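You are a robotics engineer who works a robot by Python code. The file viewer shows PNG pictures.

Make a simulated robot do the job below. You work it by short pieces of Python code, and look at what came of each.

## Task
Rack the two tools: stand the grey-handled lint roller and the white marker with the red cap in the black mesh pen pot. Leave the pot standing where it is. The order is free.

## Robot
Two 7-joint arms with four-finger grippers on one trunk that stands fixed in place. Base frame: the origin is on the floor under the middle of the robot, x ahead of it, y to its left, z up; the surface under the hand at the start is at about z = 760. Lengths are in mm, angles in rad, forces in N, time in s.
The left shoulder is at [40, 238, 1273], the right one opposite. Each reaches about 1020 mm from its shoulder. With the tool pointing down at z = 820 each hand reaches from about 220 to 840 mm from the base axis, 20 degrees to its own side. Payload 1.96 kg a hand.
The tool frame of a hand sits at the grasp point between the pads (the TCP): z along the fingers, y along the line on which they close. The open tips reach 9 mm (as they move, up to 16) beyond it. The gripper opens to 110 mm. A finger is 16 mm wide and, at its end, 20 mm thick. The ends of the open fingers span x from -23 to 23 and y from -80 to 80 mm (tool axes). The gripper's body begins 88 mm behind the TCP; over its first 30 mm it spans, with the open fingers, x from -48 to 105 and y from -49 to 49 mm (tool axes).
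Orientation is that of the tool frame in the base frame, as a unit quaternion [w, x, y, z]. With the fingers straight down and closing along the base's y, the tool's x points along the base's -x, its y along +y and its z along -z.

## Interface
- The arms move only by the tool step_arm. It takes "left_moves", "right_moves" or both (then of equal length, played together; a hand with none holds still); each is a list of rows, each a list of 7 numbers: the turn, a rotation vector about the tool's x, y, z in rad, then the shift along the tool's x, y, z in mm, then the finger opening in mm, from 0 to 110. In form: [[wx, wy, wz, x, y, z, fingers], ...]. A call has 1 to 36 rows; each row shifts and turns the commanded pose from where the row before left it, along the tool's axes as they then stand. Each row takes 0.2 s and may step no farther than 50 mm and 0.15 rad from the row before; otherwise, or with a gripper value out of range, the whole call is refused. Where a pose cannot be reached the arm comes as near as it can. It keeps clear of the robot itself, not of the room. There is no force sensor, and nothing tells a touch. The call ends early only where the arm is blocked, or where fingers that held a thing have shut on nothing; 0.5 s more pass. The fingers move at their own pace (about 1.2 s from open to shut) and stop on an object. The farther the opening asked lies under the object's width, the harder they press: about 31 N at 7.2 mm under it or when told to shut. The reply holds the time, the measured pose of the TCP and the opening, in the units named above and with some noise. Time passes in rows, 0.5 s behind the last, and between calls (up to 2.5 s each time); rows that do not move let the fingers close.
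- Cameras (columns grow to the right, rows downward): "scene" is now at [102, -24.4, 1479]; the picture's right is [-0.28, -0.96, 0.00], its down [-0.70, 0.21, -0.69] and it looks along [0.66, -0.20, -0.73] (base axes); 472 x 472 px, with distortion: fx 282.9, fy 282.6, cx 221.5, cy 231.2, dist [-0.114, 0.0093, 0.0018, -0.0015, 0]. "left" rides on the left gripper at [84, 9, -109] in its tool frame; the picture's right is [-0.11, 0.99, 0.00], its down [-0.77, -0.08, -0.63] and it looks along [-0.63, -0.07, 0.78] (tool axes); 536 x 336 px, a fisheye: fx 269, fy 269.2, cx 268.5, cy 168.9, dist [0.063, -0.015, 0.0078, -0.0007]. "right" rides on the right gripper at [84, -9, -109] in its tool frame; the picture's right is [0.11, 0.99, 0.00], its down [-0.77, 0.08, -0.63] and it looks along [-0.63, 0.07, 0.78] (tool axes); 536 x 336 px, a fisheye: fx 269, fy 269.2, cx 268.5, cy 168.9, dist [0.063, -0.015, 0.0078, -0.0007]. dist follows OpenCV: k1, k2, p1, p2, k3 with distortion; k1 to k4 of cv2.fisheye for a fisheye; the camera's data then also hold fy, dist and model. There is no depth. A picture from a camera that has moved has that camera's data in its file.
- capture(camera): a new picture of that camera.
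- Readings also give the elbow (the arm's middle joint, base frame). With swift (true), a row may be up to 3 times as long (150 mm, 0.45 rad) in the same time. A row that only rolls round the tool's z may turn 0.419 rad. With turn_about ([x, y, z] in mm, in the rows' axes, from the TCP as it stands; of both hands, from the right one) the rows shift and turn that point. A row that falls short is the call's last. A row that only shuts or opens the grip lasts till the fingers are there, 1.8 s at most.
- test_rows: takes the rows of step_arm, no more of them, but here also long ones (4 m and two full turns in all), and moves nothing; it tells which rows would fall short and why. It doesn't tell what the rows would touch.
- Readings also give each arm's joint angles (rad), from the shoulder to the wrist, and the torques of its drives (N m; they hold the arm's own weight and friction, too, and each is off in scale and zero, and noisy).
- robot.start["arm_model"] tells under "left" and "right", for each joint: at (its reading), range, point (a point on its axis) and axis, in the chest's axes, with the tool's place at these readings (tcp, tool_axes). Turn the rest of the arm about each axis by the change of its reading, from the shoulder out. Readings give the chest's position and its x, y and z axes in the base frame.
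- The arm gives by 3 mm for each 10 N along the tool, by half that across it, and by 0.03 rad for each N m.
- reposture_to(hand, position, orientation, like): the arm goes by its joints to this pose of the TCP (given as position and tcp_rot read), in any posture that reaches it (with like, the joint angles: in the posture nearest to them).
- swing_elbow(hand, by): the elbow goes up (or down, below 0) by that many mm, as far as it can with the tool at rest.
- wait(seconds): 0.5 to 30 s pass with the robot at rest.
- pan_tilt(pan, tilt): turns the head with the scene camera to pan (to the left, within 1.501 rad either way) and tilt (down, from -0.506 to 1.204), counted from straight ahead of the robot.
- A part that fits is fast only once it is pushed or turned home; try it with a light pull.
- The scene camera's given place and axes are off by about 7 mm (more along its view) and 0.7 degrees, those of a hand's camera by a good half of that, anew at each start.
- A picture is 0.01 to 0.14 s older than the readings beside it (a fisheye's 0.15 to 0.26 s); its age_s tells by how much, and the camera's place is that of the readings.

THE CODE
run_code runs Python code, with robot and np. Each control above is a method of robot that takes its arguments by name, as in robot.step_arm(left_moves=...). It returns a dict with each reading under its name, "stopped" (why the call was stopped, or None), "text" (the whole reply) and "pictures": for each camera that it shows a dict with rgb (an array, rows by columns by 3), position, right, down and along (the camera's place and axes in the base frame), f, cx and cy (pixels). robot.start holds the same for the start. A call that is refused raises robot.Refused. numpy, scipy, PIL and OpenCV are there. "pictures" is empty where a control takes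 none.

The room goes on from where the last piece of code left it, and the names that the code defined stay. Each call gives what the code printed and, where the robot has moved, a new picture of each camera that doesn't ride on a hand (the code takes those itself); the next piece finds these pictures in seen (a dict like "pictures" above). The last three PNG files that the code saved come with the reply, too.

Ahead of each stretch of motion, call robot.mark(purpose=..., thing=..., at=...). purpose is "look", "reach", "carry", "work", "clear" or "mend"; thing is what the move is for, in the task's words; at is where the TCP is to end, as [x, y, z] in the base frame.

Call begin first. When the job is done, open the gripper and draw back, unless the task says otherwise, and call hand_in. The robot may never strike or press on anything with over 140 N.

Request:
begin()

```text
The code runs in /workdir/runs/start0.
time: 0.0
left_position: [697.8, 125.6, 996.5]
left_tcp_rot: [0.0, 0.122, 0.993, 0.001]
left_grip_width: 110.1
left_joint angles: [1.346, 0.37, -1.286, 1.299, 2.033, -2.107, 1.358]
left_joint torques: [34.94, 1.43, 8.3, 6.48, 0.01, 0.57, 0.26]
left_elbow: [456.9, 368.1, 1187.5]
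right_position: [450.2, -275.7, 1080.1]
right_tcp_rot: [0.0, 0.123, 0.992, 0.0]
right_grip_width: 110.0
right_joint angles: [1.56, 0.988, -1.45, 2.236, -2.192, 2.044, -2.332]
right_joint torques: [21.2, -0.83, 11.69, 0.93, -0.03, 0.31, -0.17]
right_elbow: [312.6, -593.4, 1272.7]
chest position: [0.8, -0.6, 1274.0]
chest axes: [[1.0, 0.0, 0.0], [0.0, 1.0, 0.0], [0.0, 0.0, 1.0]]
head pan, tilt: [-0.288, 0.815]
at 0 s; pictures: scene
```

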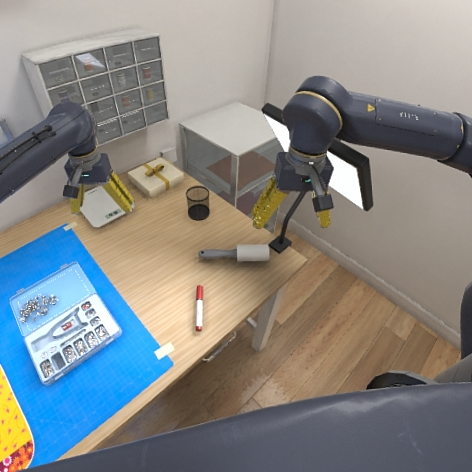

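```python
from PIL import Image
import cv2, json
print(robot.start.keys())
print(robot.start['arm_model'])
def save(p,name,scale=2,crop=None):
    im=Image.fromarray(p['rgb'])
    if crop: im=im.crop(crop)
    im=im.resize((int(im.width*scale),int(im.height*scale)),Image.LANCZOS); im.save(name)
P={}
for c in ['scene','left','right']:
    r=robot.capture(camera=c); P[c]=r['pictures'][c]
    print({k:v for k,v in P[c].items() if k!='rgb'})
save(P['scene'],'s.png',5,(150,160,330,350))
save(P['left'],'l.png');save(P['right'],'r.png')
print(r)
```

```text
dict_keys(['stopped', 'text', 'time', 'left_position', 'left_tcp_rot', 'left_grip_width', 'left_joint angles', 'left_joint torques', 'left_elbow', 'right_position', 'right_tcp_rot', 'right_grip_width', 'right_joint angles', 'right_joint torques', 'right_elbow', 'chest position', 'chest axes', 'head pan, tilt', 'pictures', 'arm_model'])
{'left': {'at': [1.34565, 0.36931, -1.28613, 1.29835, 2.03348, -2.10731, 1.35822], 'range': [[-1.15192, 2.96706], [-0.40143, 2.56563], [-2.56563, 2.56563], [0.03491, 2.51327], [-2.86234, 2.86234], [-2.86234, 2.86234], [-3.00197, 3.00197]], 'point': [[40.0, 161.1, 0.0], [40.0, 238.3, 0.0], [160.7, 286.2, -27.6], [455.5, 368.4, -85.6], [550.2, 303.8, -79.4], [697.4, 125.2, -48.2], [697.4, 125.2, -103.2]], 'axis': [[0.0, -1.0, 0.0], [0.2232, 0.0, 0.9748], [-0.9091, -0.3609, 0.2081], [-0.1154, -0.2619, -0.9582], [-0.6303, 0.7649, -0.1332], [-0.8656, 0.0278, 0.5001], [-0.0001, 0.0, 1.0]], 'slides': [False, False, False, False, False, False, False], 'tcp': [697.4, 125.2, -276.1], 'tool_axes': [[-0.9702, 0.2422, -0.0001], [0.2422, 0.9702, 0.0], [0.0001, 0.0, -1.0]]}, 'right': {'at': [1.5605, 0.98821, -1.44967, 2.23559, -2.19161, 2.04448, -2.33228], 'range': [[-1.15192, 2.96706], [-0.40143, 2.56563],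 [-2.56563, 2.56563], [0.03491, 2.51327], [-2.86234, 2.86234], [-2.86234, 2.86234], [-3.00197, 3.00197]], 'point': [[40.0, -161.1, 0.0], [40.0, -238.3, 0.0], [113.0, -349.2, -0.8], [310.9, -589.8, 1.2], [376.7, -496.5, 13.5], [450.0, -275.8, 34.9], [450.0, -275.8, -20.1]], 'axis': [[0.0, -1.0, 0.0], [-0.0103, 0.0, -0.9999], [0.5501, -0.8351, -0.0057], [-0.0907, -0.0665, 0.9937], [0.314, 0.945, 0.0919], [-0.4629, 0.7318, -0.5002], [0.0, 0.0, -1.0]], 'slides': [False, False, False, False, False, False, False], 'tcp': [450.0, -275.8, -192.9], 'tool_axes': [[-0.9701, 0.2429, 0.0], [0.2429, 0.9701, 0.0], [0.0, 0.0, -1.0]]}}
{'position': array([ 102. ,  -24.4, 1479. ]), 'right': array([-0.2848, -0.9586,  0.    ]), 'down': array([-0.6975,  0.2072, -0.686 ]), 'along': array([ 0.6576, -0.1954, -0.7276]), 'f': 282.9, 'cx': 221.5, 'cy': 231.2, 'fy': 282.6, 'dist': array([-0.114 ,  0.0093,  0.0018, -0.0015,  0.    ]), 'model': 'radial', 'age_s': 0.033}
{'position': array([ 617.9,  155.6, 1105.1]), 'right': array([ 0.3442,  0.9389, -0.0011]), 'down': array([ 0.729 , -0.2665,  0.6305]), 'along': array([ 0.5916, -0.2179, -0.7762]), 'f': 269.0, 'cx': 268.5, 'cy': 168.9, 'fy': 269.2, 'dist': array([ 0.063 , -0.015 ,  0.0078, -0.0007]), 'model': 'fisheye', 'age_s': 0.229}
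{'position': array([ 366.1, -265.6, 1189. ]), 'right': array([1.394e-01, 9.902e-01, 4.000e-04]), 'down': array([ 0.769 , -0.1085,  0.6299]), 'along': array([ 0.6239, -0.0875, -0.7766]), 'f': 269.0, 'cx': 268.5, 'cy': 168.9, 'fy': 269.2, 'dist': array([ 0.063 , -0.015 ,  0.0078, -0.0007]), 'model': 'fisheye', 'age_s': 0.243}
{'stopped': None, 'text': 'taken', 'taken': '', 'pictures': {'right': {'position': array([ 366.1, -265.6, 1189. ]), 'right': array([1.394e-01, 9.902e-01, 4.000e-04]), 'down': array([ 0.769 , -0.1085,  0.6299]), 'along': array([ 0.6239, -0.0875, -0.7766]), 'f': 269.0, 'cx': 268.5, 'cy': 168.9, 'fy': 269.2, 'dist': array([ 0.063 , -0.015 ,  0.0078, -0.0007]), 'model': 'fisheye', 'age_s': 0.243, 'rgb': array([[[146, 131, 119],
        [147, 132, 120],
        [148, 132, 121],
        ...,
        [ 19, 153, 254],
        [ 21, 154, 255],
        [ 22, 154, 254]],

       [[147, 133, 121],
        [146, 131, 120],
        [147, 133, 121],
        ...,
        [ 24, 156, 255],
        [ 25, 157, 255],
        [ 23, 155, 255]],

       [[148, 134, 122],
        [146, 131, 120],
        [147, 132, 121],
        ...,
        [ 25, 156, 255],
        [ 23, 155, 255],
        [ 18, 152, 255]],

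       ...,

       [[252, 255, 255],
        [253, 255, 255],
        [251, 254, 254],
        ...,
        [144, 142, 148],
        [145, 142, 148],
        [145, 142, 148]],

       [[251, 254, 255],
        [252, 254, 255],
        [252, 254, 255],
        ...,
        [144, 142, 148],
        [145, 142, 148],
        [146, 142, 147]],

       [[251, 255, 254],
        [252, 254, 254],
        [252, 255, 254],
        ...,
        [145, 143, 149],
        [146, 142, 148],
        [146, 142, 146]]], shape=(336, 536, 3), dtype=uint8)}}}
at 0 s; pictures: s.png, l.png, r.png
```

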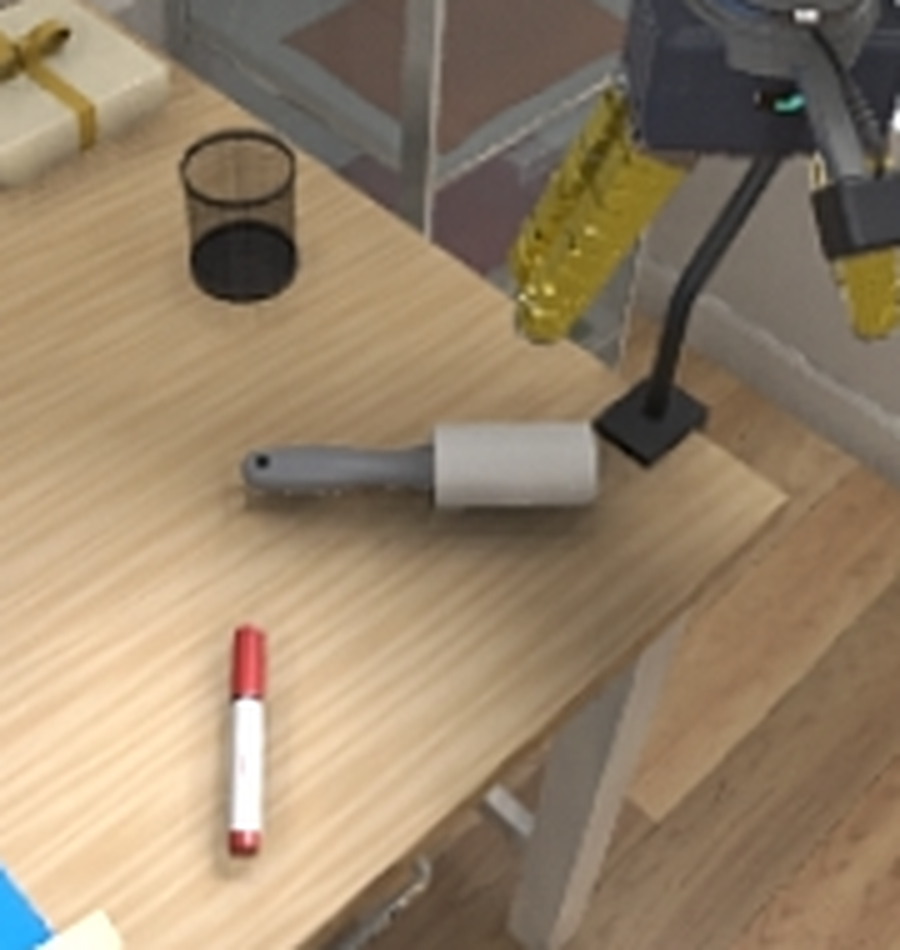

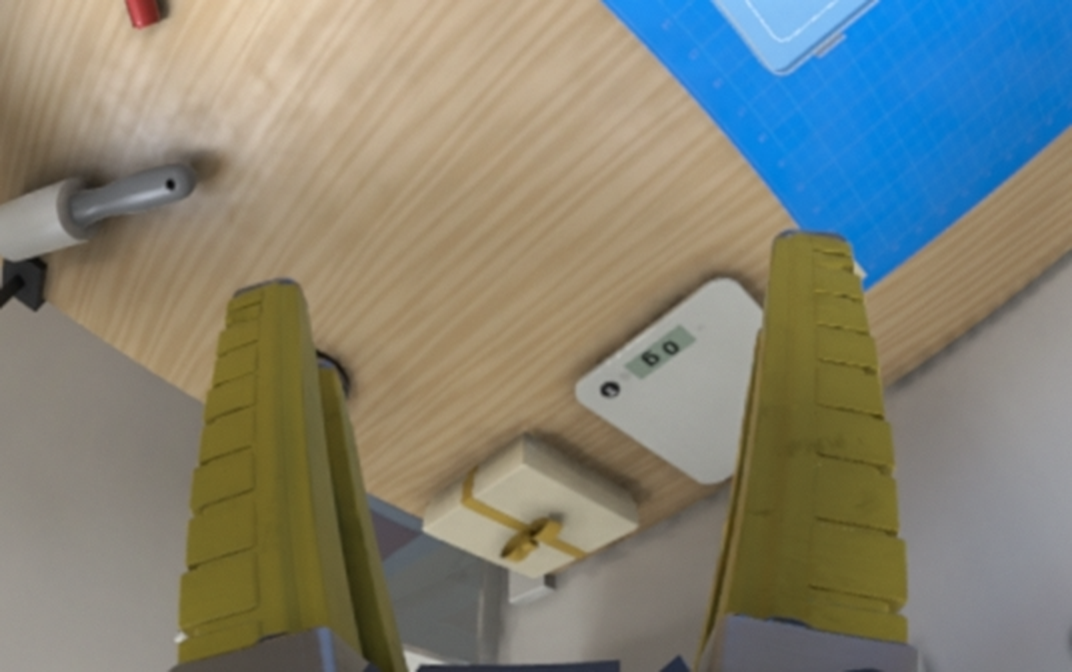

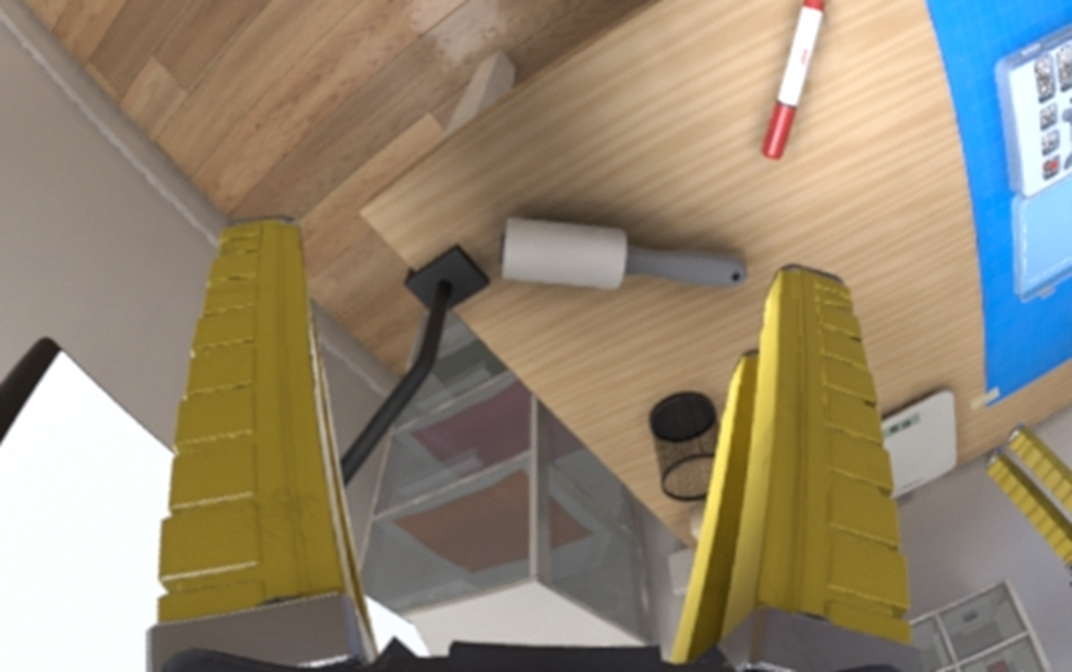

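```python
from scipy.spatial.transform import Rotation as Rot
np.set_printoptions(precision=3,suppress=True,linewidth=150)
def KK(p): return np.array([[p['f'],0,p['cx']],[0,p['fy'],p['cy']],[0,0,1.]])
def Rc(p):
    R=np.array([p['right'],p['down'],p['along']]).T
    u,s,vt=np.linalg.svd(R); return u@vt
def ray(p,uv):
    a=np.array(uv,float).reshape(1,1,2)
    if p['model']=='fisheye': n=cv2.fisheye.undistortPoints(a,KK(p),np.array(p['dist'],float))
    else: n=cv2.undistortPointsIter(a,KK(p),np.array(p['dist'],float),None,None,(3,100,1e-9))
    d=Rc(p)@np.array([*n.ravel(),1]); return np.array(p['position'],float),d/np.linalg.norm(d)
def onz(p,uv,z):
    o,d=ray(p,uv); return o+d*(z-o[2])/d[2]
def proj(p,X):
    X=np.atleast_2d(X).astype(float); c=(X-p['position'])@Rc(p)
    if p['model']=='fisheye':
        r=np.hypot(c[:,0],c[:,1]); th=np.arctan2(r,c[:,2]); k=p['dist']
        td=th*(1+k[0]*th**2+k[1]*th**4+k[2]*th**6+k[3]*th**8)
        return np.stack([p['f']*td*c[:,0]/r+p['cx'],p['fy']*td*c[:,1]/r+p['cy']],1)
    return cv2.projectPoints(c,np.zeros(3),np.zeros(3),KK(p),np.array(p['dist'],float))[0].reshape(-1,2)
def tri(*obs):
    A=np.zeros((3,3));b=np.zeros(3);rs=[ray(p,uv) for p,uv in obs]
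    for o,d in rs:
        M=np.eye(3)-np.outer(d,d);A+=M;b+=M@o
    X=np.linalg.solve(A,b)
    return X,[round(float(np.linalg.norm(np.cross(X-o,d))),1) for o,d in rs]
def zoom(p,name,crop,scale=8,marks=None,step=10):
    im=cv2.resize(p['rgb'][crop[1]:crop[3],crop[0]:crop[2]],None,fx=scale,fy=scale,interpolation=cv2.INTER_CUBIC).copy()
    for u in range((crop[0]//step+1)*step,crop[2],step):
        x=int((u-crop[0]+.5)*scale);cv2.line(im,(x,0),(x,8),(255,0,0),1);cv2.putText(im,str(u),(x-12,20),0,.4,(255,0,0),1)
    for v in range((crop[1]//step+1)*step,crop[3],step):
        y=int((v-crop[1]+.5)*scale);cv2.line(im,(0,y),(8,y),(255,0,0),1);cv2.putText(im,str(v),(10,y+4),0,.4,(255,0,0),1)
    if marks is not None:
        for u,v in marks:
            cv2.circle(im,(int((u-crop[0]+.5)*scale),int((v-crop[1]+.5)*scale)),1,(0,255,0),-1)
    Image.fromarray(im).save(name)
zoom(P['scene'],'s.png',(175,175,305,340),7)
zoom(P['right'],'r.png',(230,0,430,260),5)
zoom(P['left'],'l.png',(0,0,200,220),5)
```

```text
at 0 s; pictures: s.png, r.png, l.png
```

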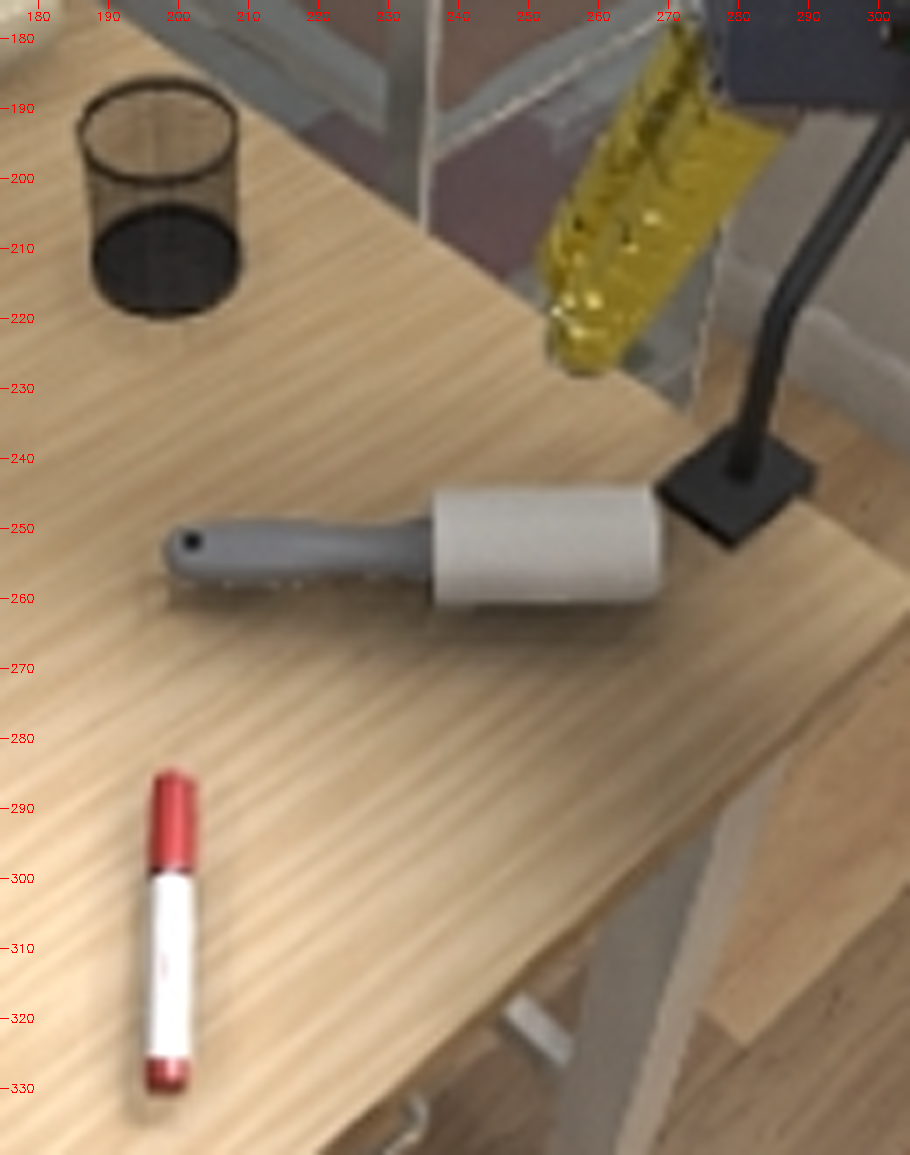

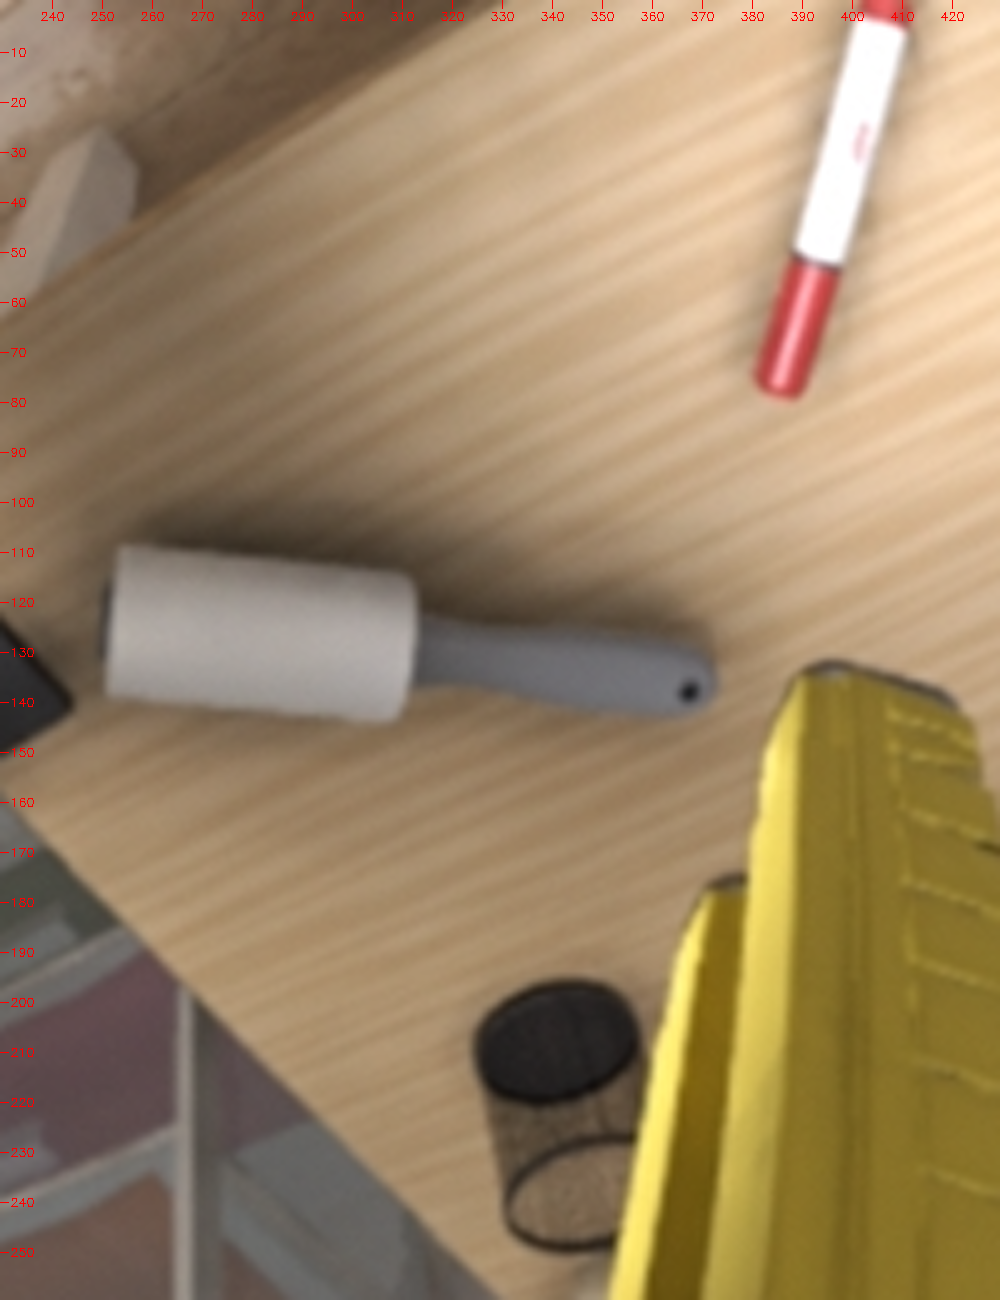

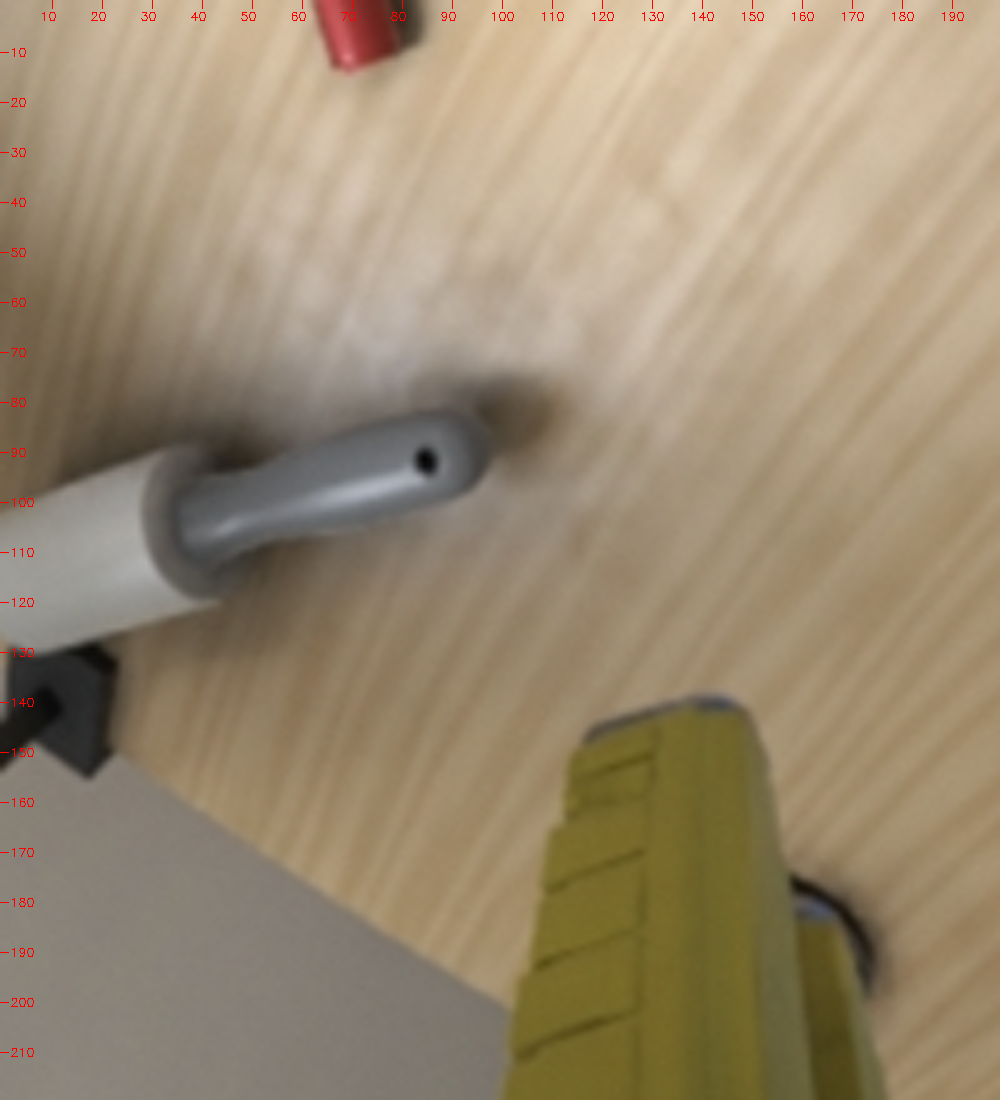

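```python
S,L,Rr=P['scene'],P['left'],P['right']
print('hole',tri((S,(202,251.8)),(Rr,(367.5,137.8)),(L,(84.7,91.7))),tri((Rr,(367.5,137.8)),(L,(84.7,91.7))))
print('capend',tri((S,(199.5,285.3)),(Rr,(385,77.5)),(L,(73,11.5))),tri((Rr,(385,77.5)),(L,(73,11.5))))
print('capjoint',tri((S,(199,299)),(Rr,(393,51.5))))
print('tailjoint',tri((S,(198.4,325.6)),(Rr,(406,4))))
print('potbottom',tri((S,(198.3,211.8)),(Rr,(341,208))))
print('pottop',tri((S,(197.2,193.2)),(Rr,(349,238))))
print('roll end',tri((S,(268.5,252.5)),(Rr,(251,124))))
print('roll begin',tri((S,(236.5,252.5)),(Rr,(311,129))))
print('handle end',tri((S,(198,253.5)),(Rr,(373,136)),(L,(96,89))))
print('table corner',tri((S,(307.3,259.2)),(Rr,(180,105.5))))
print('lamp foot',tri((S,(280.5,242.5)),(Rr,(222,143))))
for n,uv,z in [('capend',(385,77.5),769),('tj',(406,4),769),('potb',(341,208),762),('rollend',(252,124),785),('rollbeg',(311,129),785),('hend',(373,136),785),('a',(253.5,108.5),785),('b',(251,138.5),785),('c',(312,114.5),785),('d',(309,144),785)]: print(n,onz(Rr,uv,z))
for n,uv,z in [('capend',(199.5,285),769),('tail',(198.3,330.5),769),('potb',(198.3,211.8),762),('rollend',(268.5,252.5),785),('rollbeg',(236.5,252.5),785),('hend',(198,253.5),785),('a',(250,244),785),('b',(250,261),785)]: print(n,onz(S,uv,z))
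zoom(S,'s.png',(230,70,410,280),5)
```

```text
hole (array([ 640.598, -123.067,  797.887]), [7.8, 5.3, 3.3]) (array([ 638.371, -123.76 ,  792.895]), [0.5, 0.5])
capend (array([538.877, -89.201, 774.257]), [9.1, 6.6, 4.4]) (array([535.254, -89.794, 767.055]), [0.0, 0.0])
capjoint (array([492.06 , -80.999, 784.342]), [7.9, 7.9])
tailjoint (array([416.872, -61.928, 784.435]), [8.0, 8.0])
potbottom (array([ 855.671, -159.891,  767.078]), [6.2, 6.2])
pottop (array([ 853.848, -160.012,  856.626]), [5.8, 5.8])
roll end (array([ 587.114, -323.934,  794.469]), [4.1, 4.1])
roll begin (array([ 606.967, -225.108,  803.415]), [5.3, 5.3])
handle end (array([ 645.328, -110.215,  788.69 ]), [7.6, 6.1, 2.1])
table corner (array([ 535.156, -435.942,  786.212]), [3.9, 3.9])
lamp foot (array([ 630.008, -388.02 ,  773.849]), [3.8, 3.8])
capend [534.429 -90.584 769.   ]
tj [411.978 -59.841 769.   ]
potb [ 852.164 -159.131  762.   ]
rollend [ 588.492 -325.339  785.   ]
rollbeg [ 612.226 -225.134  785.   ]
hend [ 640.485 -110.341  785.   ]
a [ 559.692 -317.778  785.   ]
b [ 617.376 -332.247  785.   ]
c [ 583.892 -221.941  785.   ]
d [ 643.366 -230.304  785.   ]
capend [553.927 -91.392 769.   ]
tail [418.306 -55.181 769.   ]
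potb [ 870.095 -162.368  762.   ]
rollend [ 598.211 -326.82   785.   ]
rollbeg [ 627.273 -229.782  785.   ]
hend [ 657.883 -112.582  785.   ]
a [ 648.289 -283.012  785.   ]
b [ 583.52  -258.877  785.   ]
at 0 s; pictures: s.png
```

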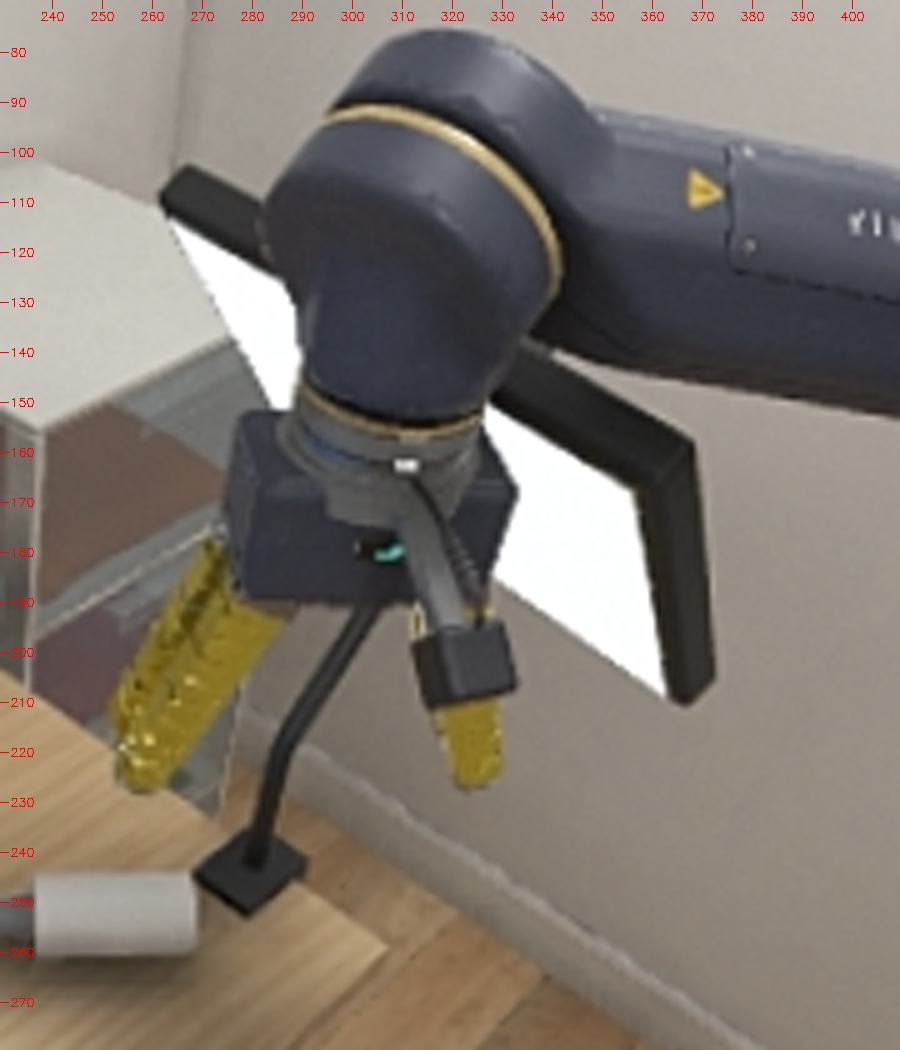

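```python
def cap(c,n=6):
    ps=[robot.capture(camera=c)['pictures'][c] for i in range(n)]
    p=dict(ps[-1]); p['rgb']=np.mean([q['rgb'] for q in ps],0).round().astype(np.uint8)
    for k in ['position','right','down','along']: p[k]=np.mean([q[k] for q in ps],0)
    return p
S,L,Rr=cap('scene'),cap('left'),cap('right')
print(Rr['position'],L['position'])
zoom(S,'s.png',(178,178,220,226),20,step=5)
zoom(Rr,'r.png',(315,188,375,256),14,step=5)
zoom(Rr,'r2.png',(0,100,280,336),4,step=20)
```

```text
[ 366.1 -265.6 1189. ] [ 617.9  155.6 1105.1]
at 0 s; pictures: s.png, r.png, r2.png
```

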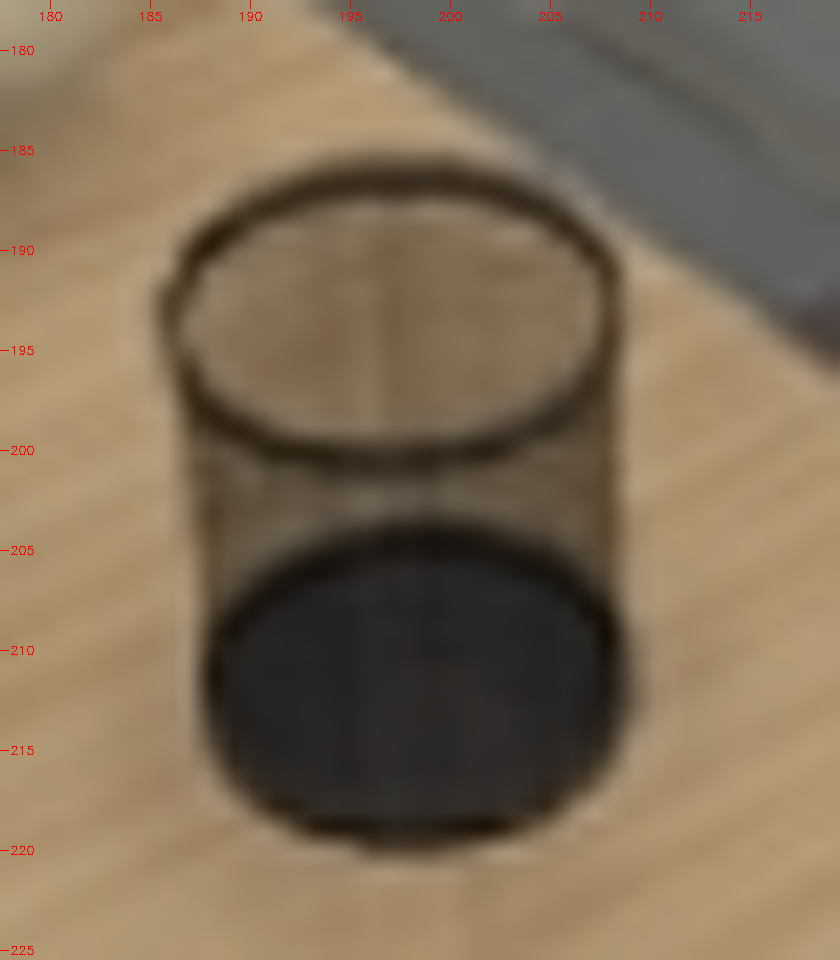

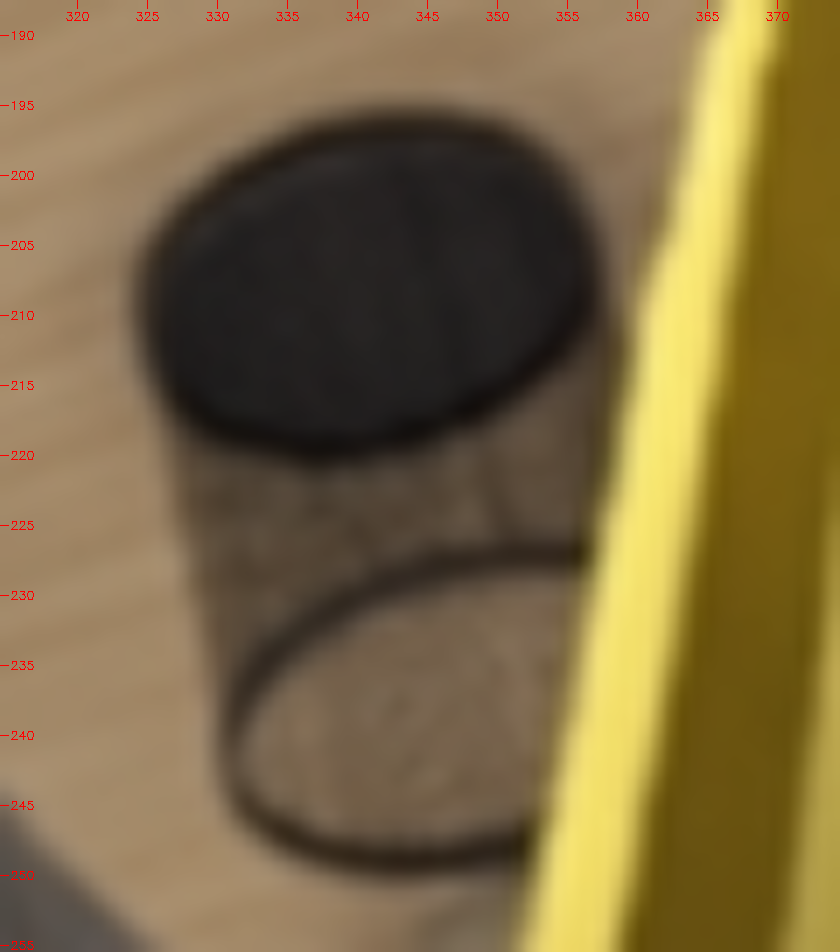

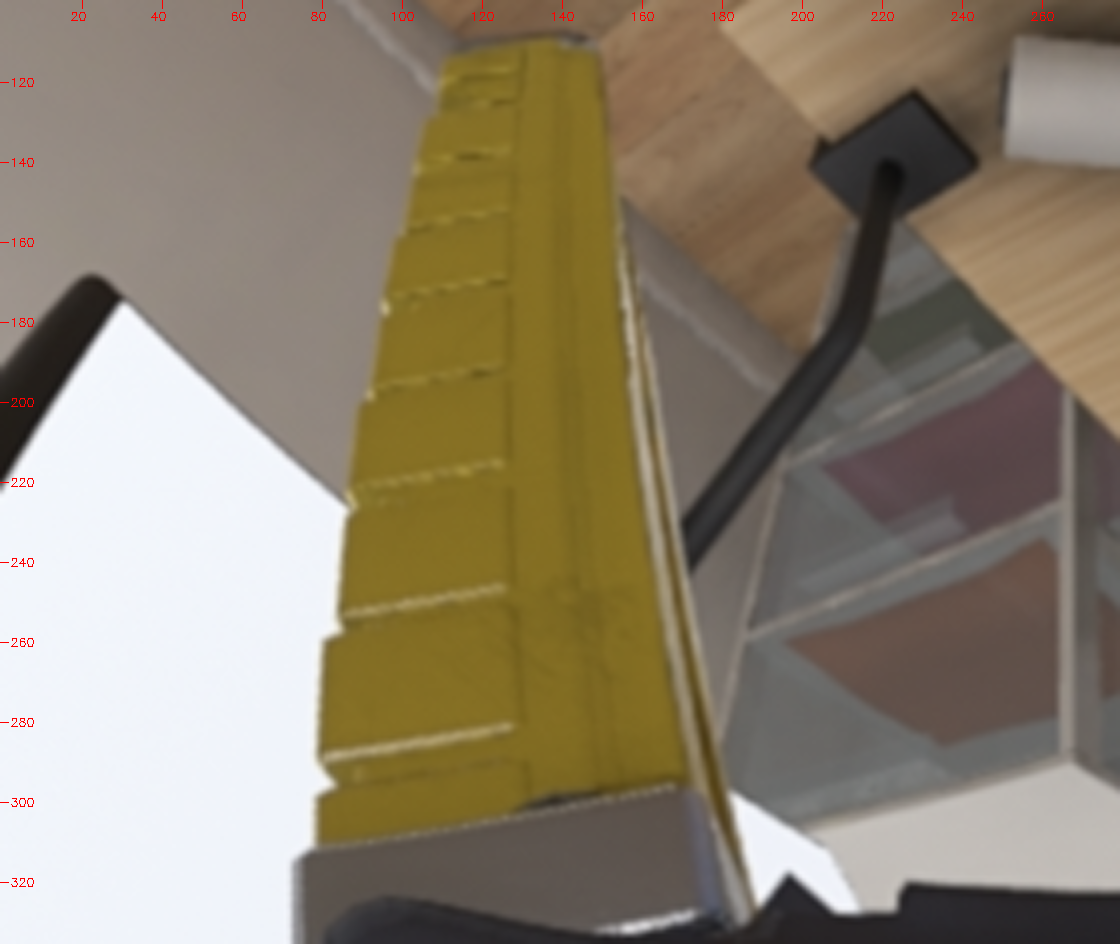

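```python
from scipy.optimize import least_squares
def adj(p,d):
    q=dict(p);R=Rot.from_rotvec(d[:3]).as_matrix()
    for k in ['right','down','along']: q[k]=R@p[k]
    q['position']=p['position']+d[3:]; return q
feat=[dict(S=(202,251.8),R=(367.5,137.8),L=(84.7,91.7)),dict(S=(199.5,285.3),R=(385,77.5),L=(73,11.5),z=769),dict(S=(199,299),R=(393,51.5),z=777),dict(S=(198.4,325.6),R=(406,4),z=777),
 dict(S=(198.3,211.8),R=(341,208),z=763),dict(S=(197.2,193.4),R=(348.5,238)),dict(S=(268.5,252.5),R=(251,124)),dict(S=(307.3,259.2),R=(180,105.5),z=760),dict(S=(362,208.5),R=(30,174))]
def res(d):
    C=dict(S=adj(S,d[:6]),R=adj(Rr,d[6:12]),L=adj(L,d[12:18]));out=[]
    for f,X in zip(feat,d[19:].reshape(-1,3)):
        for k in C:
            if k in f: out+=list((proj(C[k],X)[0]-f[k])/0.8)
        if 'z' in f: out.append((X[2]-f['z']-d[18])/1.5)
    out+=list(d[:3]/.008)+list(d[3:6]/5)+list(d[6:9]/.005)+list(d[9:12]/3)+list(d[12:15]/.005)+list(d[15:18]/3)+[d[18]/3]
    return out
x0=np.r_[np.zeros(19),np.concatenate([tri((S,f['S']),(Rr,f['R']))[0] for f in feat])]
s=least_squares(res,x0,x_scale='jac');print(s.cost,s.x[:19]);print(s.x[19:].reshape(-1,3))
dS=s.x[:6];S2=adj(S,dS);R2=adj(Rr,s.x[6:12])
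def circ(c,r,z,n=360):
    t=np.linspace(0,2*np.pi,n,endpoint=False);return np.stack([c[0]+r*np.cos(t),c[1]+r*np.sin(t),np.full(n,z)],1)
def z2p(pts,crop,sc): return np.array(pts,float)/sc-.5+crop[:2]
rimS=z2p([(170,320),(400,180),(610,310),(390,458),(250,212),(540,212),(240,428),(540,418)],(178,178),20)
rimR=z2p([(230,750),(300,630),(420,570),(540,555),(280,832),(400,860),(510,848)],(315,188),14)
botR=z2p([(135,300),(200,185),(300,125),(410,105),(520,125),(590,210)],(315,188),14)
botS=z2p([(198,690),(250,805),(410,855),(560,812),(630,690)],(178,178),20)
def rp(x):
    o=[]
    for p,pts,z,r in [(S2,rimS,x[2],x[3]),(R2,rimR,x[2],x[3]),(R2,botR,761,x[4]),(S2,botS,761,x[4])]:
        o+=[np.linalg.norm(onz(p,u,z)[:2]-x[:2])-r for u in pts]
    return o
f=least_squares(rp,[852,-159,855,38,39]);print(f.x,f.fun)
print('lamp bend',tri((S2,(286.5,218)),(R2,(211,183))),'far bottom',onz(R2,(206,311),s.x[-1]))
for z in (1150,1200,1250): print(z,onz(S2,(356,167),z),onz(S2,(264,113),z))
for uv in [(180,105.5),(330,0),(270,200),(328,259)]: print('edge',onz(R2,uv,760))
for uv in [(184,175),(161,157),(151,193),(128,173)]: print('gift',onz(S2,uv,800))
```

```text
4.808902639314324 [-0.005  0.008  0.008 -6.081 -0.582 -0.649  0.003 -0.    -0.004  1.785  1.176 -0.193 -0.001 -0.     0.     0.404 -0.967  0.041  0.386]
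[[ 639.064 -123.466  795.188]
 [ 536.786  -89.519  769.82 ]
 [ 489.905  -80.267  777.254]
 [ 414.05   -61.008  777.196]
 [ 852.485 -159.171  763.421]
 [ 850.138 -159.92   853.373]
 [ 590.016 -326.049  783.277]
 [ 544.377 -448.226  760.336]
 [ 441.141 -451.494 1071.676]]
[ 850.898 -159.156  853.711   38.901   39.847] [-1.044 -2.91  -0.653  0.686 -1.429 -2.116  0.584  0.964  0.369  0.467  0.156 -1.353  1.878  2.107  2.294  0.447 -0.829 -0.587 -0.794 -0.522 -0.728
  0.857  0.476  1.25   0.853 -0.422]
lamp bend (array([ 639.946, -396.988,  868.69 ]), [0.3, 0.3]) far bottom [ 662.185 -380.298 1071.676]
1150 [ 491.126 -438.786 1150.   ] [ 780.579 -345.633 1150.   ]
1200 [ 430.946 -375.774 1200.   ] [ 676.322 -296.806 1200.   ]
1250 [ 370.765 -312.761 1250.   ] [ 572.064 -247.978 1250.   ]
edge [ 544.646 -448.583  760.   ]
edge [ 406.341 -176.42   760.   ]
edge [ 802.568 -322.559  760.   ]
edge [1082.368 -186.08   760.   ]
gift [1042.109 -145.182  800.   ]
gift [1203.896  -72.638  800.   ]
gift [963.686  -3.429 800.   ]
gift [1122.453   75.156  800.   ]
at 0 s; pictures: none, as the robot has not moved
```

```python
def panel(x):
    c=x[:3];yaw,tilt,w,h=x[3:7]
    u=np.array([np.cos(yaw),np.sin(yaw),0]);n=np.array([-np.sin(yaw),np.cos(yaw),0]);v=n*np.sin(tilt)+np.array([0,0,np.cos(tilt)])
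    return c,c+w*u,c+h*v,c+w*u+h*v
def lineres(p,uv,A,B):
    o,d=ray(p,uv);n=np.cross(A-o,B-o);return d@n/np.linalg.norm(n)*p['f']
def rl(x):
    nb,fb,nt,ft=panel(x);o=[]
    o+=list(proj(S2,nb)[0]-(362.5,208.7))+list(proj(R2,nb)[0]-(30.3,174))+list(proj(R2,fb)[0]-(206,311))+list(proj(S2,nt)[0]-(356.3,167.5))+list(proj(S2,ft)[0]-(263.3,112.8))
    o+=[lineres(R2,(0,221.5),nb,nt),lineres(R2,(214,327),fb,ft),lineres(R2,(86,226),nb,fb),lineres(S2,(283.3,151.5),fb,ft),lineres(S2,(328.5,184.5),nb,fb)]
    return o
fl=least_squares(rl,[441,-451,1072,.3,.5,230,190],x_scale='jac');print(fl.x,fl.fun);print(np.array(panel(fl.x)))
print(np.sqrt(np.diag(np.linalg.inv(fl.jac.T@fl.jac))))
zoom(S,'s.png',(240,60,472,300),4,step=20,marks=proj(S2,np.array([*panel(fl.x),[450,-275.8,1309],[450,-275.8,1254],[450,-275.8,1080],[366.1,-265.6,1189],[376.7,-496.5,1287]])))
```

```text
[ 445.07  -460.751 1065.623    0.31     0.636  244.371  186.655] [ 0.856 -0.074  0.096  0.085  0.157  0.121 -0.413 -0.21   0.271  0.131 -0.087  0.936  0.331 -2.001 -0.266]
[[ 445.07  -460.751 1065.623]
 [ 677.797 -386.218 1065.623]
 [ 411.25  -355.149 1215.773]
 [ 643.978 -280.617 1215.773]]
[1.649 3.654 2.431 0.008 0.01  4.949 3.337]
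at 0 s; pictures: s.png
```

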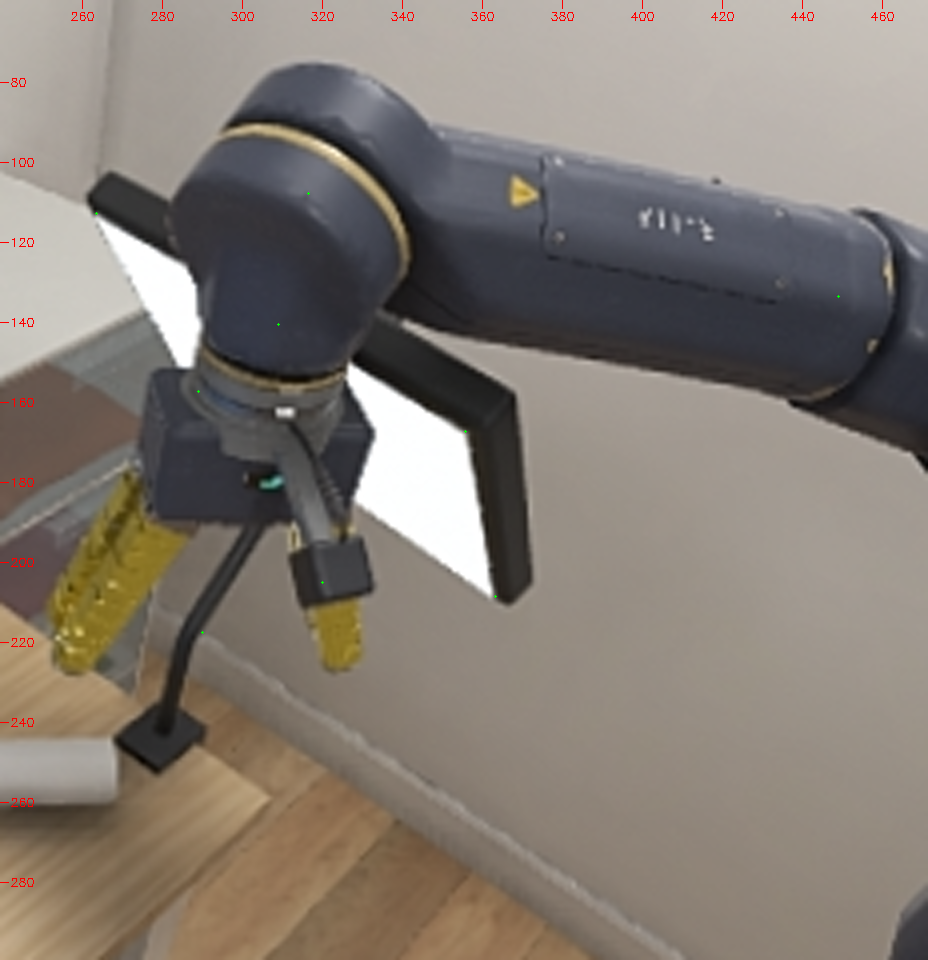

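```python
AM=robot.start['arm_model'];CH=np.array([0,0,1273.])
def fk(q,h='right'):
    m=AM[h];R=np.eye(3);t=np.zeros(3);pts=[];axs=[]
    for i in range(7):
        p=np.array(m['point'][i]);a=np.array(m['axis'][i]);a=a/np.linalg.norm(a)
        pts.append(R@p+t+CH);axs.append(R@a)
        Ri=cv2.Rodrigues(a*(q[i]-m['at'][i]))[0]
        t=R@(p-Ri@p)+t;R=R@Ri
    return R@np.array(m['tcp'])+t+CH,R@np.array(m['tool_axes']).T,np.array(pts),np.array(axs)
def q2R(q): return Rot.from_quat([q[1],q[2],q[3],q[0]]).as_matrix()
def R2q(R): x,y,z,w=Rot.from_matrix(R).as_quat();return [w,x,y,z]
def rows_from(p,R,poses):
    rows=[]
    for p1,R1,g in poses:
        rows.append([*Rot.from_matrix(R.T@R1).as_rotvec(),*(R.T@(np.array(p1)-p)),g]);p,R=np.array(p1,float),R1
    return [[float(v) for v in r] for r in rows]
p0=np.array(robot.start['right_position']);R0=q2R(robot.start['right_tcp_rot']);q0=np.array(AM['right']['at'])
print(fk(q0))
t=robot.test_rows(right_moves=rows_from(p0,R0,[([350,-250,1080],R0,110),([350,-200,880],R0,110),([520,-86,800],R0,110)]));print(t)
t=robot.test_rows(right_moves=rows_from(p0,R0,[([150,-250,1080],R0,110)]));print(t)
print([m for m in dir(robot) if not m.startswith('_')])
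```

```text
(array([ 450. , -275.8, 1080.1]), array([[-0.97 ,  0.243,  0.   ],
       [ 0.243,  0.97 ,  0.   ],
       [ 0.   ,  0.   , -1.   ]]), array([[  40. , -161.1, 1273. ],
       [  40. , -238.3, 1273. ],
       [ 113. , -349.2, 1272.2],
       [ 310.9, -589.8, 1274.2],
       [ 376.7, -496.5, 1286.5],
       [ 450. , -275.8, 1307.9],
       [ 450. , -275.8, 1252.9]]), array([[ 0.   , -1.   ,  0.   ],
       [-0.01 ,  0.   , -1.   ],
       [ 0.55 , -0.835, -0.006],
       [-0.091, -0.066,  0.994],
       [ 0.314,  0.945,  0.092],
       [-0.463,  0.732, -0.5  ],
       [ 0.   ,  0.   , -1.   ]]))
{'stopped': None, 'text': 'right hand would fall short: row 1, 2 (row 1: joint 4 at its end (1 is at the shoulder); short by 8.0 mm and 0.0 rad; another posture of the arm reaches the last pose)', 'right hand would fall short': 'row 1, 2 (row 1: joint 4 at its end (1 is at the shoulder); short by 8.0 mm and 0.0 rad; another posture of the arm reaches the last pose)', 'pictures': {}}
{'stopped': None, 'text': 'right hand would fall short: row 1 (row 1: joint 4 at its end (1 is at the shoulder); short by 207.0 mm and 0.0 rad; no clear posture reaches the last pose from here)', 'right hand would fall short': 'row 1 (row 1: joint 4 at its end (1 is at the shoulder); short by 207.0 mm and 0.0 rad; no clear posture reaches the last pose from here)', 'pictures': {}}
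['Refused', 'start']
at 0 s; pictures: scene
```

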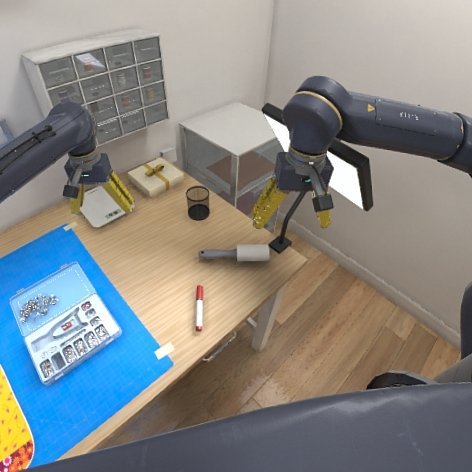

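```python
nb,fb,nt,ft=panel(fl.x)
lu=(fb-nb)/np.linalg.norm(fb-nb);lv=(nt-nb)/np.linalg.norm(nt-nb);ln=np.cross(lu,lv)
print(ln,[ (t,proj(S2,nt+ln*t).round(1),proj(S2,nb+ln*t).round(1),proj(S2,ft+ln*t).round(1)) for t in (15,20,25,30)])
LR=np.array([lu,lv,ln]).T;Llo=np.array([-6,-6,0]);Lhi=np.array([fl.x[5]+6,fl.x[6]+6,24])
def dlamp(X):
    c=(np.atleast_2d(X)-nb)@LR;d=np.linalg.norm(np.maximum(0,np.maximum(Llo-c,c-Lhi)),axis=1);return d
neck=np.r_[np.linspace([632,-390,770],[640,-397,869],8),np.linspace([640,-397,869],[600,-430,1100],16)]
def seg(a,b,n): return np.linspace(a,b,n)
def spheres(q):
    p,R,pts,ax=fk(q)
    f0=pts[5]-ax[4]*330
    parts={'upper':(seg(pts[1],pts[3],10),52),'elbow':(pts[3][None],62),'fore0':(seg(f0,pts[4],5),48),'fore':(seg(pts[4],pts[5],14),37),'wrist':(pts[5][None],50),'w2':(seg(pts[5],p-R[:,2]*130,5),42),
     'body':(np.array([p+R@[x,y,-110] for x in(-25,25) for y in (-25,25)]),32),'cam':(np.array([p+R@[88,-9,-112],p+R@[60,-9,-140]]),25)}
    return parts
def clear(q):
    return {k:min(dlamp(X).min(),np.linalg.norm(X[:,None]-neck[None],axis=2).min()-8)-r for k,(X,r) in spheres(q).items()}
def cmin(q):
    c=clear(q);k=min(c,key=c.get);return k,round(c[k])
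print(clear(q0))
RNG=np.array(AM['right']['range'])
def jac(q):
    p,R,pts,ax=fk(q);return p,R,np.r_[np.cross(ax,p-pts).T/1000,ax.T],pts,ax
def ik(q,p1,R1,ez=None,it=30):
    q=q.copy()
    for i in range(it):
        p,R,J,pts,ax=jac(q);e=np.r_[(p1-p)/1000,Rot.from_matrix(R1@R.T).as_rotvec()]
        if ez is not None:
            Je=np.zeros(7);Je[:3]=np.cross(ax[:3],pts[3]-pts[:3])[:,2]/1000;J=np.r_[J,Je[None]];e=np.r_[e,(ez-pts[3,2])/1000]
        if np.abs(e).max()<1e-5:break
        dq=J.T@np.linalg.solve(J@J.T+1e-5*np.eye(len(e)),e);q+=dq*min(1,.3/np.abs(dq).max())
    return q
def interp(pa,Ra,pb,Rb,n):
    rv=Rot.from_matrix(Ra.T@Rb).as_rotvec()
    return [(np.array(pa)+(np.array(pb)-pa)*s,Ra@Rot.from_rotvec(rv*s).as_matrix()) for s in np.arange(1,n+1)/n]
def sim(q,poses,every=1):
    for i,ps in enumerate(poses):
        q=ik(q,ps[0],ps[1])
        if i%every==every-1: print(np.round(ps[0]),q.round(2),'elb',fk(q)[2][3].round(),cmin(q),'LIM' if ((q<RNG[:,0])|(q>RNG[:,1])).any() else '')
    return q
pa=np.array([365,-300,1070.]);pb=np.array([340,-240,900.]);pc=np.array([520,-86,830.])
sim(q0,interp(p0,R0,pa,R0,4)+interp(pa,R0,pb,R0,6)+interp(pb,R0,pc,R0,8))
for ez in (1100,1050,1000,950):
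    q=q0
    for (p,R),z in zip(interp(p0,R0,pc,R0,10),np.linspace(1274,ez,11)[1:]): q=ik(q,p,R,z)
    print(ez,q,fk(q)[2][3],[cmin(q0+(q-q0)*s)[1] for s in np.linspace(0,1,11)])
```

```text
[ 0.245 -0.766  0.594] [(15, array([[361.8, 160.9]]), array([[367.9, 203.8]]), array([[268.2, 107.9]])), (20, array([[363.8, 158.7]]), array([[369.4, 202.1]]), array([[269.8, 106.2]])), (25, array([[365.7, 156.6]]), array([[370.9, 200.5]]), array([[271.3, 104.5]])), (30, array([[367.7, 154.5]]), array([[372.4, 198.9]]), array([[272.9, 102.8]]))]
{'upper': np.float64(162.90200530576175), 'elbow': np.float64(169.24045410486957), 'fore0': np.float64(89.05974785697083), 'fore': np.float64(26.574856275706182), 'wrist': np.float64(55.98023812202672), 'w2': np.float64(19.094770296052857), 'body': np.float64(6.841131553138332), 'cam': np.float64(59.17135983472916)}
[ 429. -282. 1078.] [ 1.55  1.02 -1.44  2.3  -2.19  2.04 -2.3 ] elb [ 298. -599. 1272.] ('body', 9) 
[ 408. -288. 1075.] [ 1.54  1.06 -1.43  2.36 -2.19  2.04 -2.28] elb [ 285. -609. 1270.] ('body', 11) 
[ 386. -294. 1073.] [ 1.53  1.1  -1.43  2.42 -2.18  2.04 -2.25] elb [ 271. -617. 1268.] ('body', 13) 
[ 365. -300. 1070.] [ 1.52  1.14 -1.42  2.48 -2.18  2.03 -2.23] elb [ 256. -626. 1267.] ('body', 17) 
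[ 361. -290. 1042.] [ 1.46  1.11 -1.45  2.5  -2.24  1.99 -2.17] elb [ 264. -621. 1252.] ('fore', 34) 
[ 357. -280. 1013.] [ 1.4   1.09 -1.48  2.51 -2.31  1.95 -2.11] elb [ 272. -615. 1235.] ('fore', 25) 
[ 352. -270.  985.] [ 1.33  1.06 -1.52  2.51 -2.38  1.92 -2.06] elb [ 280. -607. 1217.] ('fore', 25) LIM
[ 348. -260.  957.] [ 1.28  1.02 -1.55  2.51 -2.46  1.89 -2.02] elb [ 287. -599. 1199.] ('fore', 34) 
[ 344. -250.  928.] [ 1.22  0.99 -1.59  2.5  -2.53  1.86 -1.98] elb [ 293. -591. 1179.] ('fore', 43) 
[ 340. -240.  900.] [ 1.16  0.96 -1.62  2.47 -2.6   1.84 -1.94] elb [ 298. -581. 1160.] ('fore', 50) 
[ 362. -221.  891.] [ 1.16  0.89 -1.62  2.4  -2.59  1.84 -1.95] elb [ 319. -562. 1151.] ('fore0', 32) 
[ 385. -202.  882.] [ 1.16  0.83 -1.61  2.33 -2.58  1.83 -1.95] elb [ 337. -542. 1144.] ('fore0', 7) 
[ 408. -182.  874.] [ 1.16  0.77 -1.61  2.25 -2.57  1.82 -1.97] elb [ 354. -521. 1137.] ('fore0', -12) 
[ 430. -163.  865.] [ 1.16  0.71 -1.6   2.16 -2.56  1.81 -1.99] elb [ 368. -500. 1130.] ('fore0', -25) 
[ 452. -144.  856.] [ 1.16  0.65 -1.6   2.08 -2.55  1.8  -2.01] elb [ 382. -479. 1125.] ('fore0', -35) 
[ 475. -124.  848.] [ 1.16  0.59 -1.6   1.99 -2.54  1.79 -2.03] elb [ 394. -457. 1119.] ('fore0', -39) 
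[ 498. -105.  839.] [ 1.16  0.53 -1.59  1.89 -2.53  1.77 -2.06] elb [ 405. -434. 1114.] ('fore0', -41) 
[520. -86. 830.] [ 1.16  0.47 -1.59  1.79 -2.51  1.75 -2.09] elb [ 415. -411. 1110.] ('elbow', -41) 
1100 [ 1.132  0.473 -1.547  1.794 -2.551  1.795 -2.121] [ 410.596 -410.551 1100.   ] [7, 7, -14, -33, -37, -37, -48, -48, -48, -46, -33]
1050 [ 0.979  0.455 -1.331  1.794 -2.762  2.013 -2.308] [ 386.082 -403.947 1050.   ] [7, 7, -16, -36, -37, -45, -48, -48, -39, -12, 13]
1000 [ 0.826  0.404 -1.109  1.794 -3.032  2.257 -2.557] [ 357.645 -384.972 1000.   ] [7, 6, -18, -37, -37, -48, -48, -28, 1, 33, 68]
950 [ 0.671  0.308 -0.87   1.794 -3.433  2.567 -2.935] [ 323.66  -348.517  950.   ] [7, 4, -21, -37, -47, -48, -28, 8, 48, 91, 137]
at 0 s; pictures: none, as the robot has not moved
```

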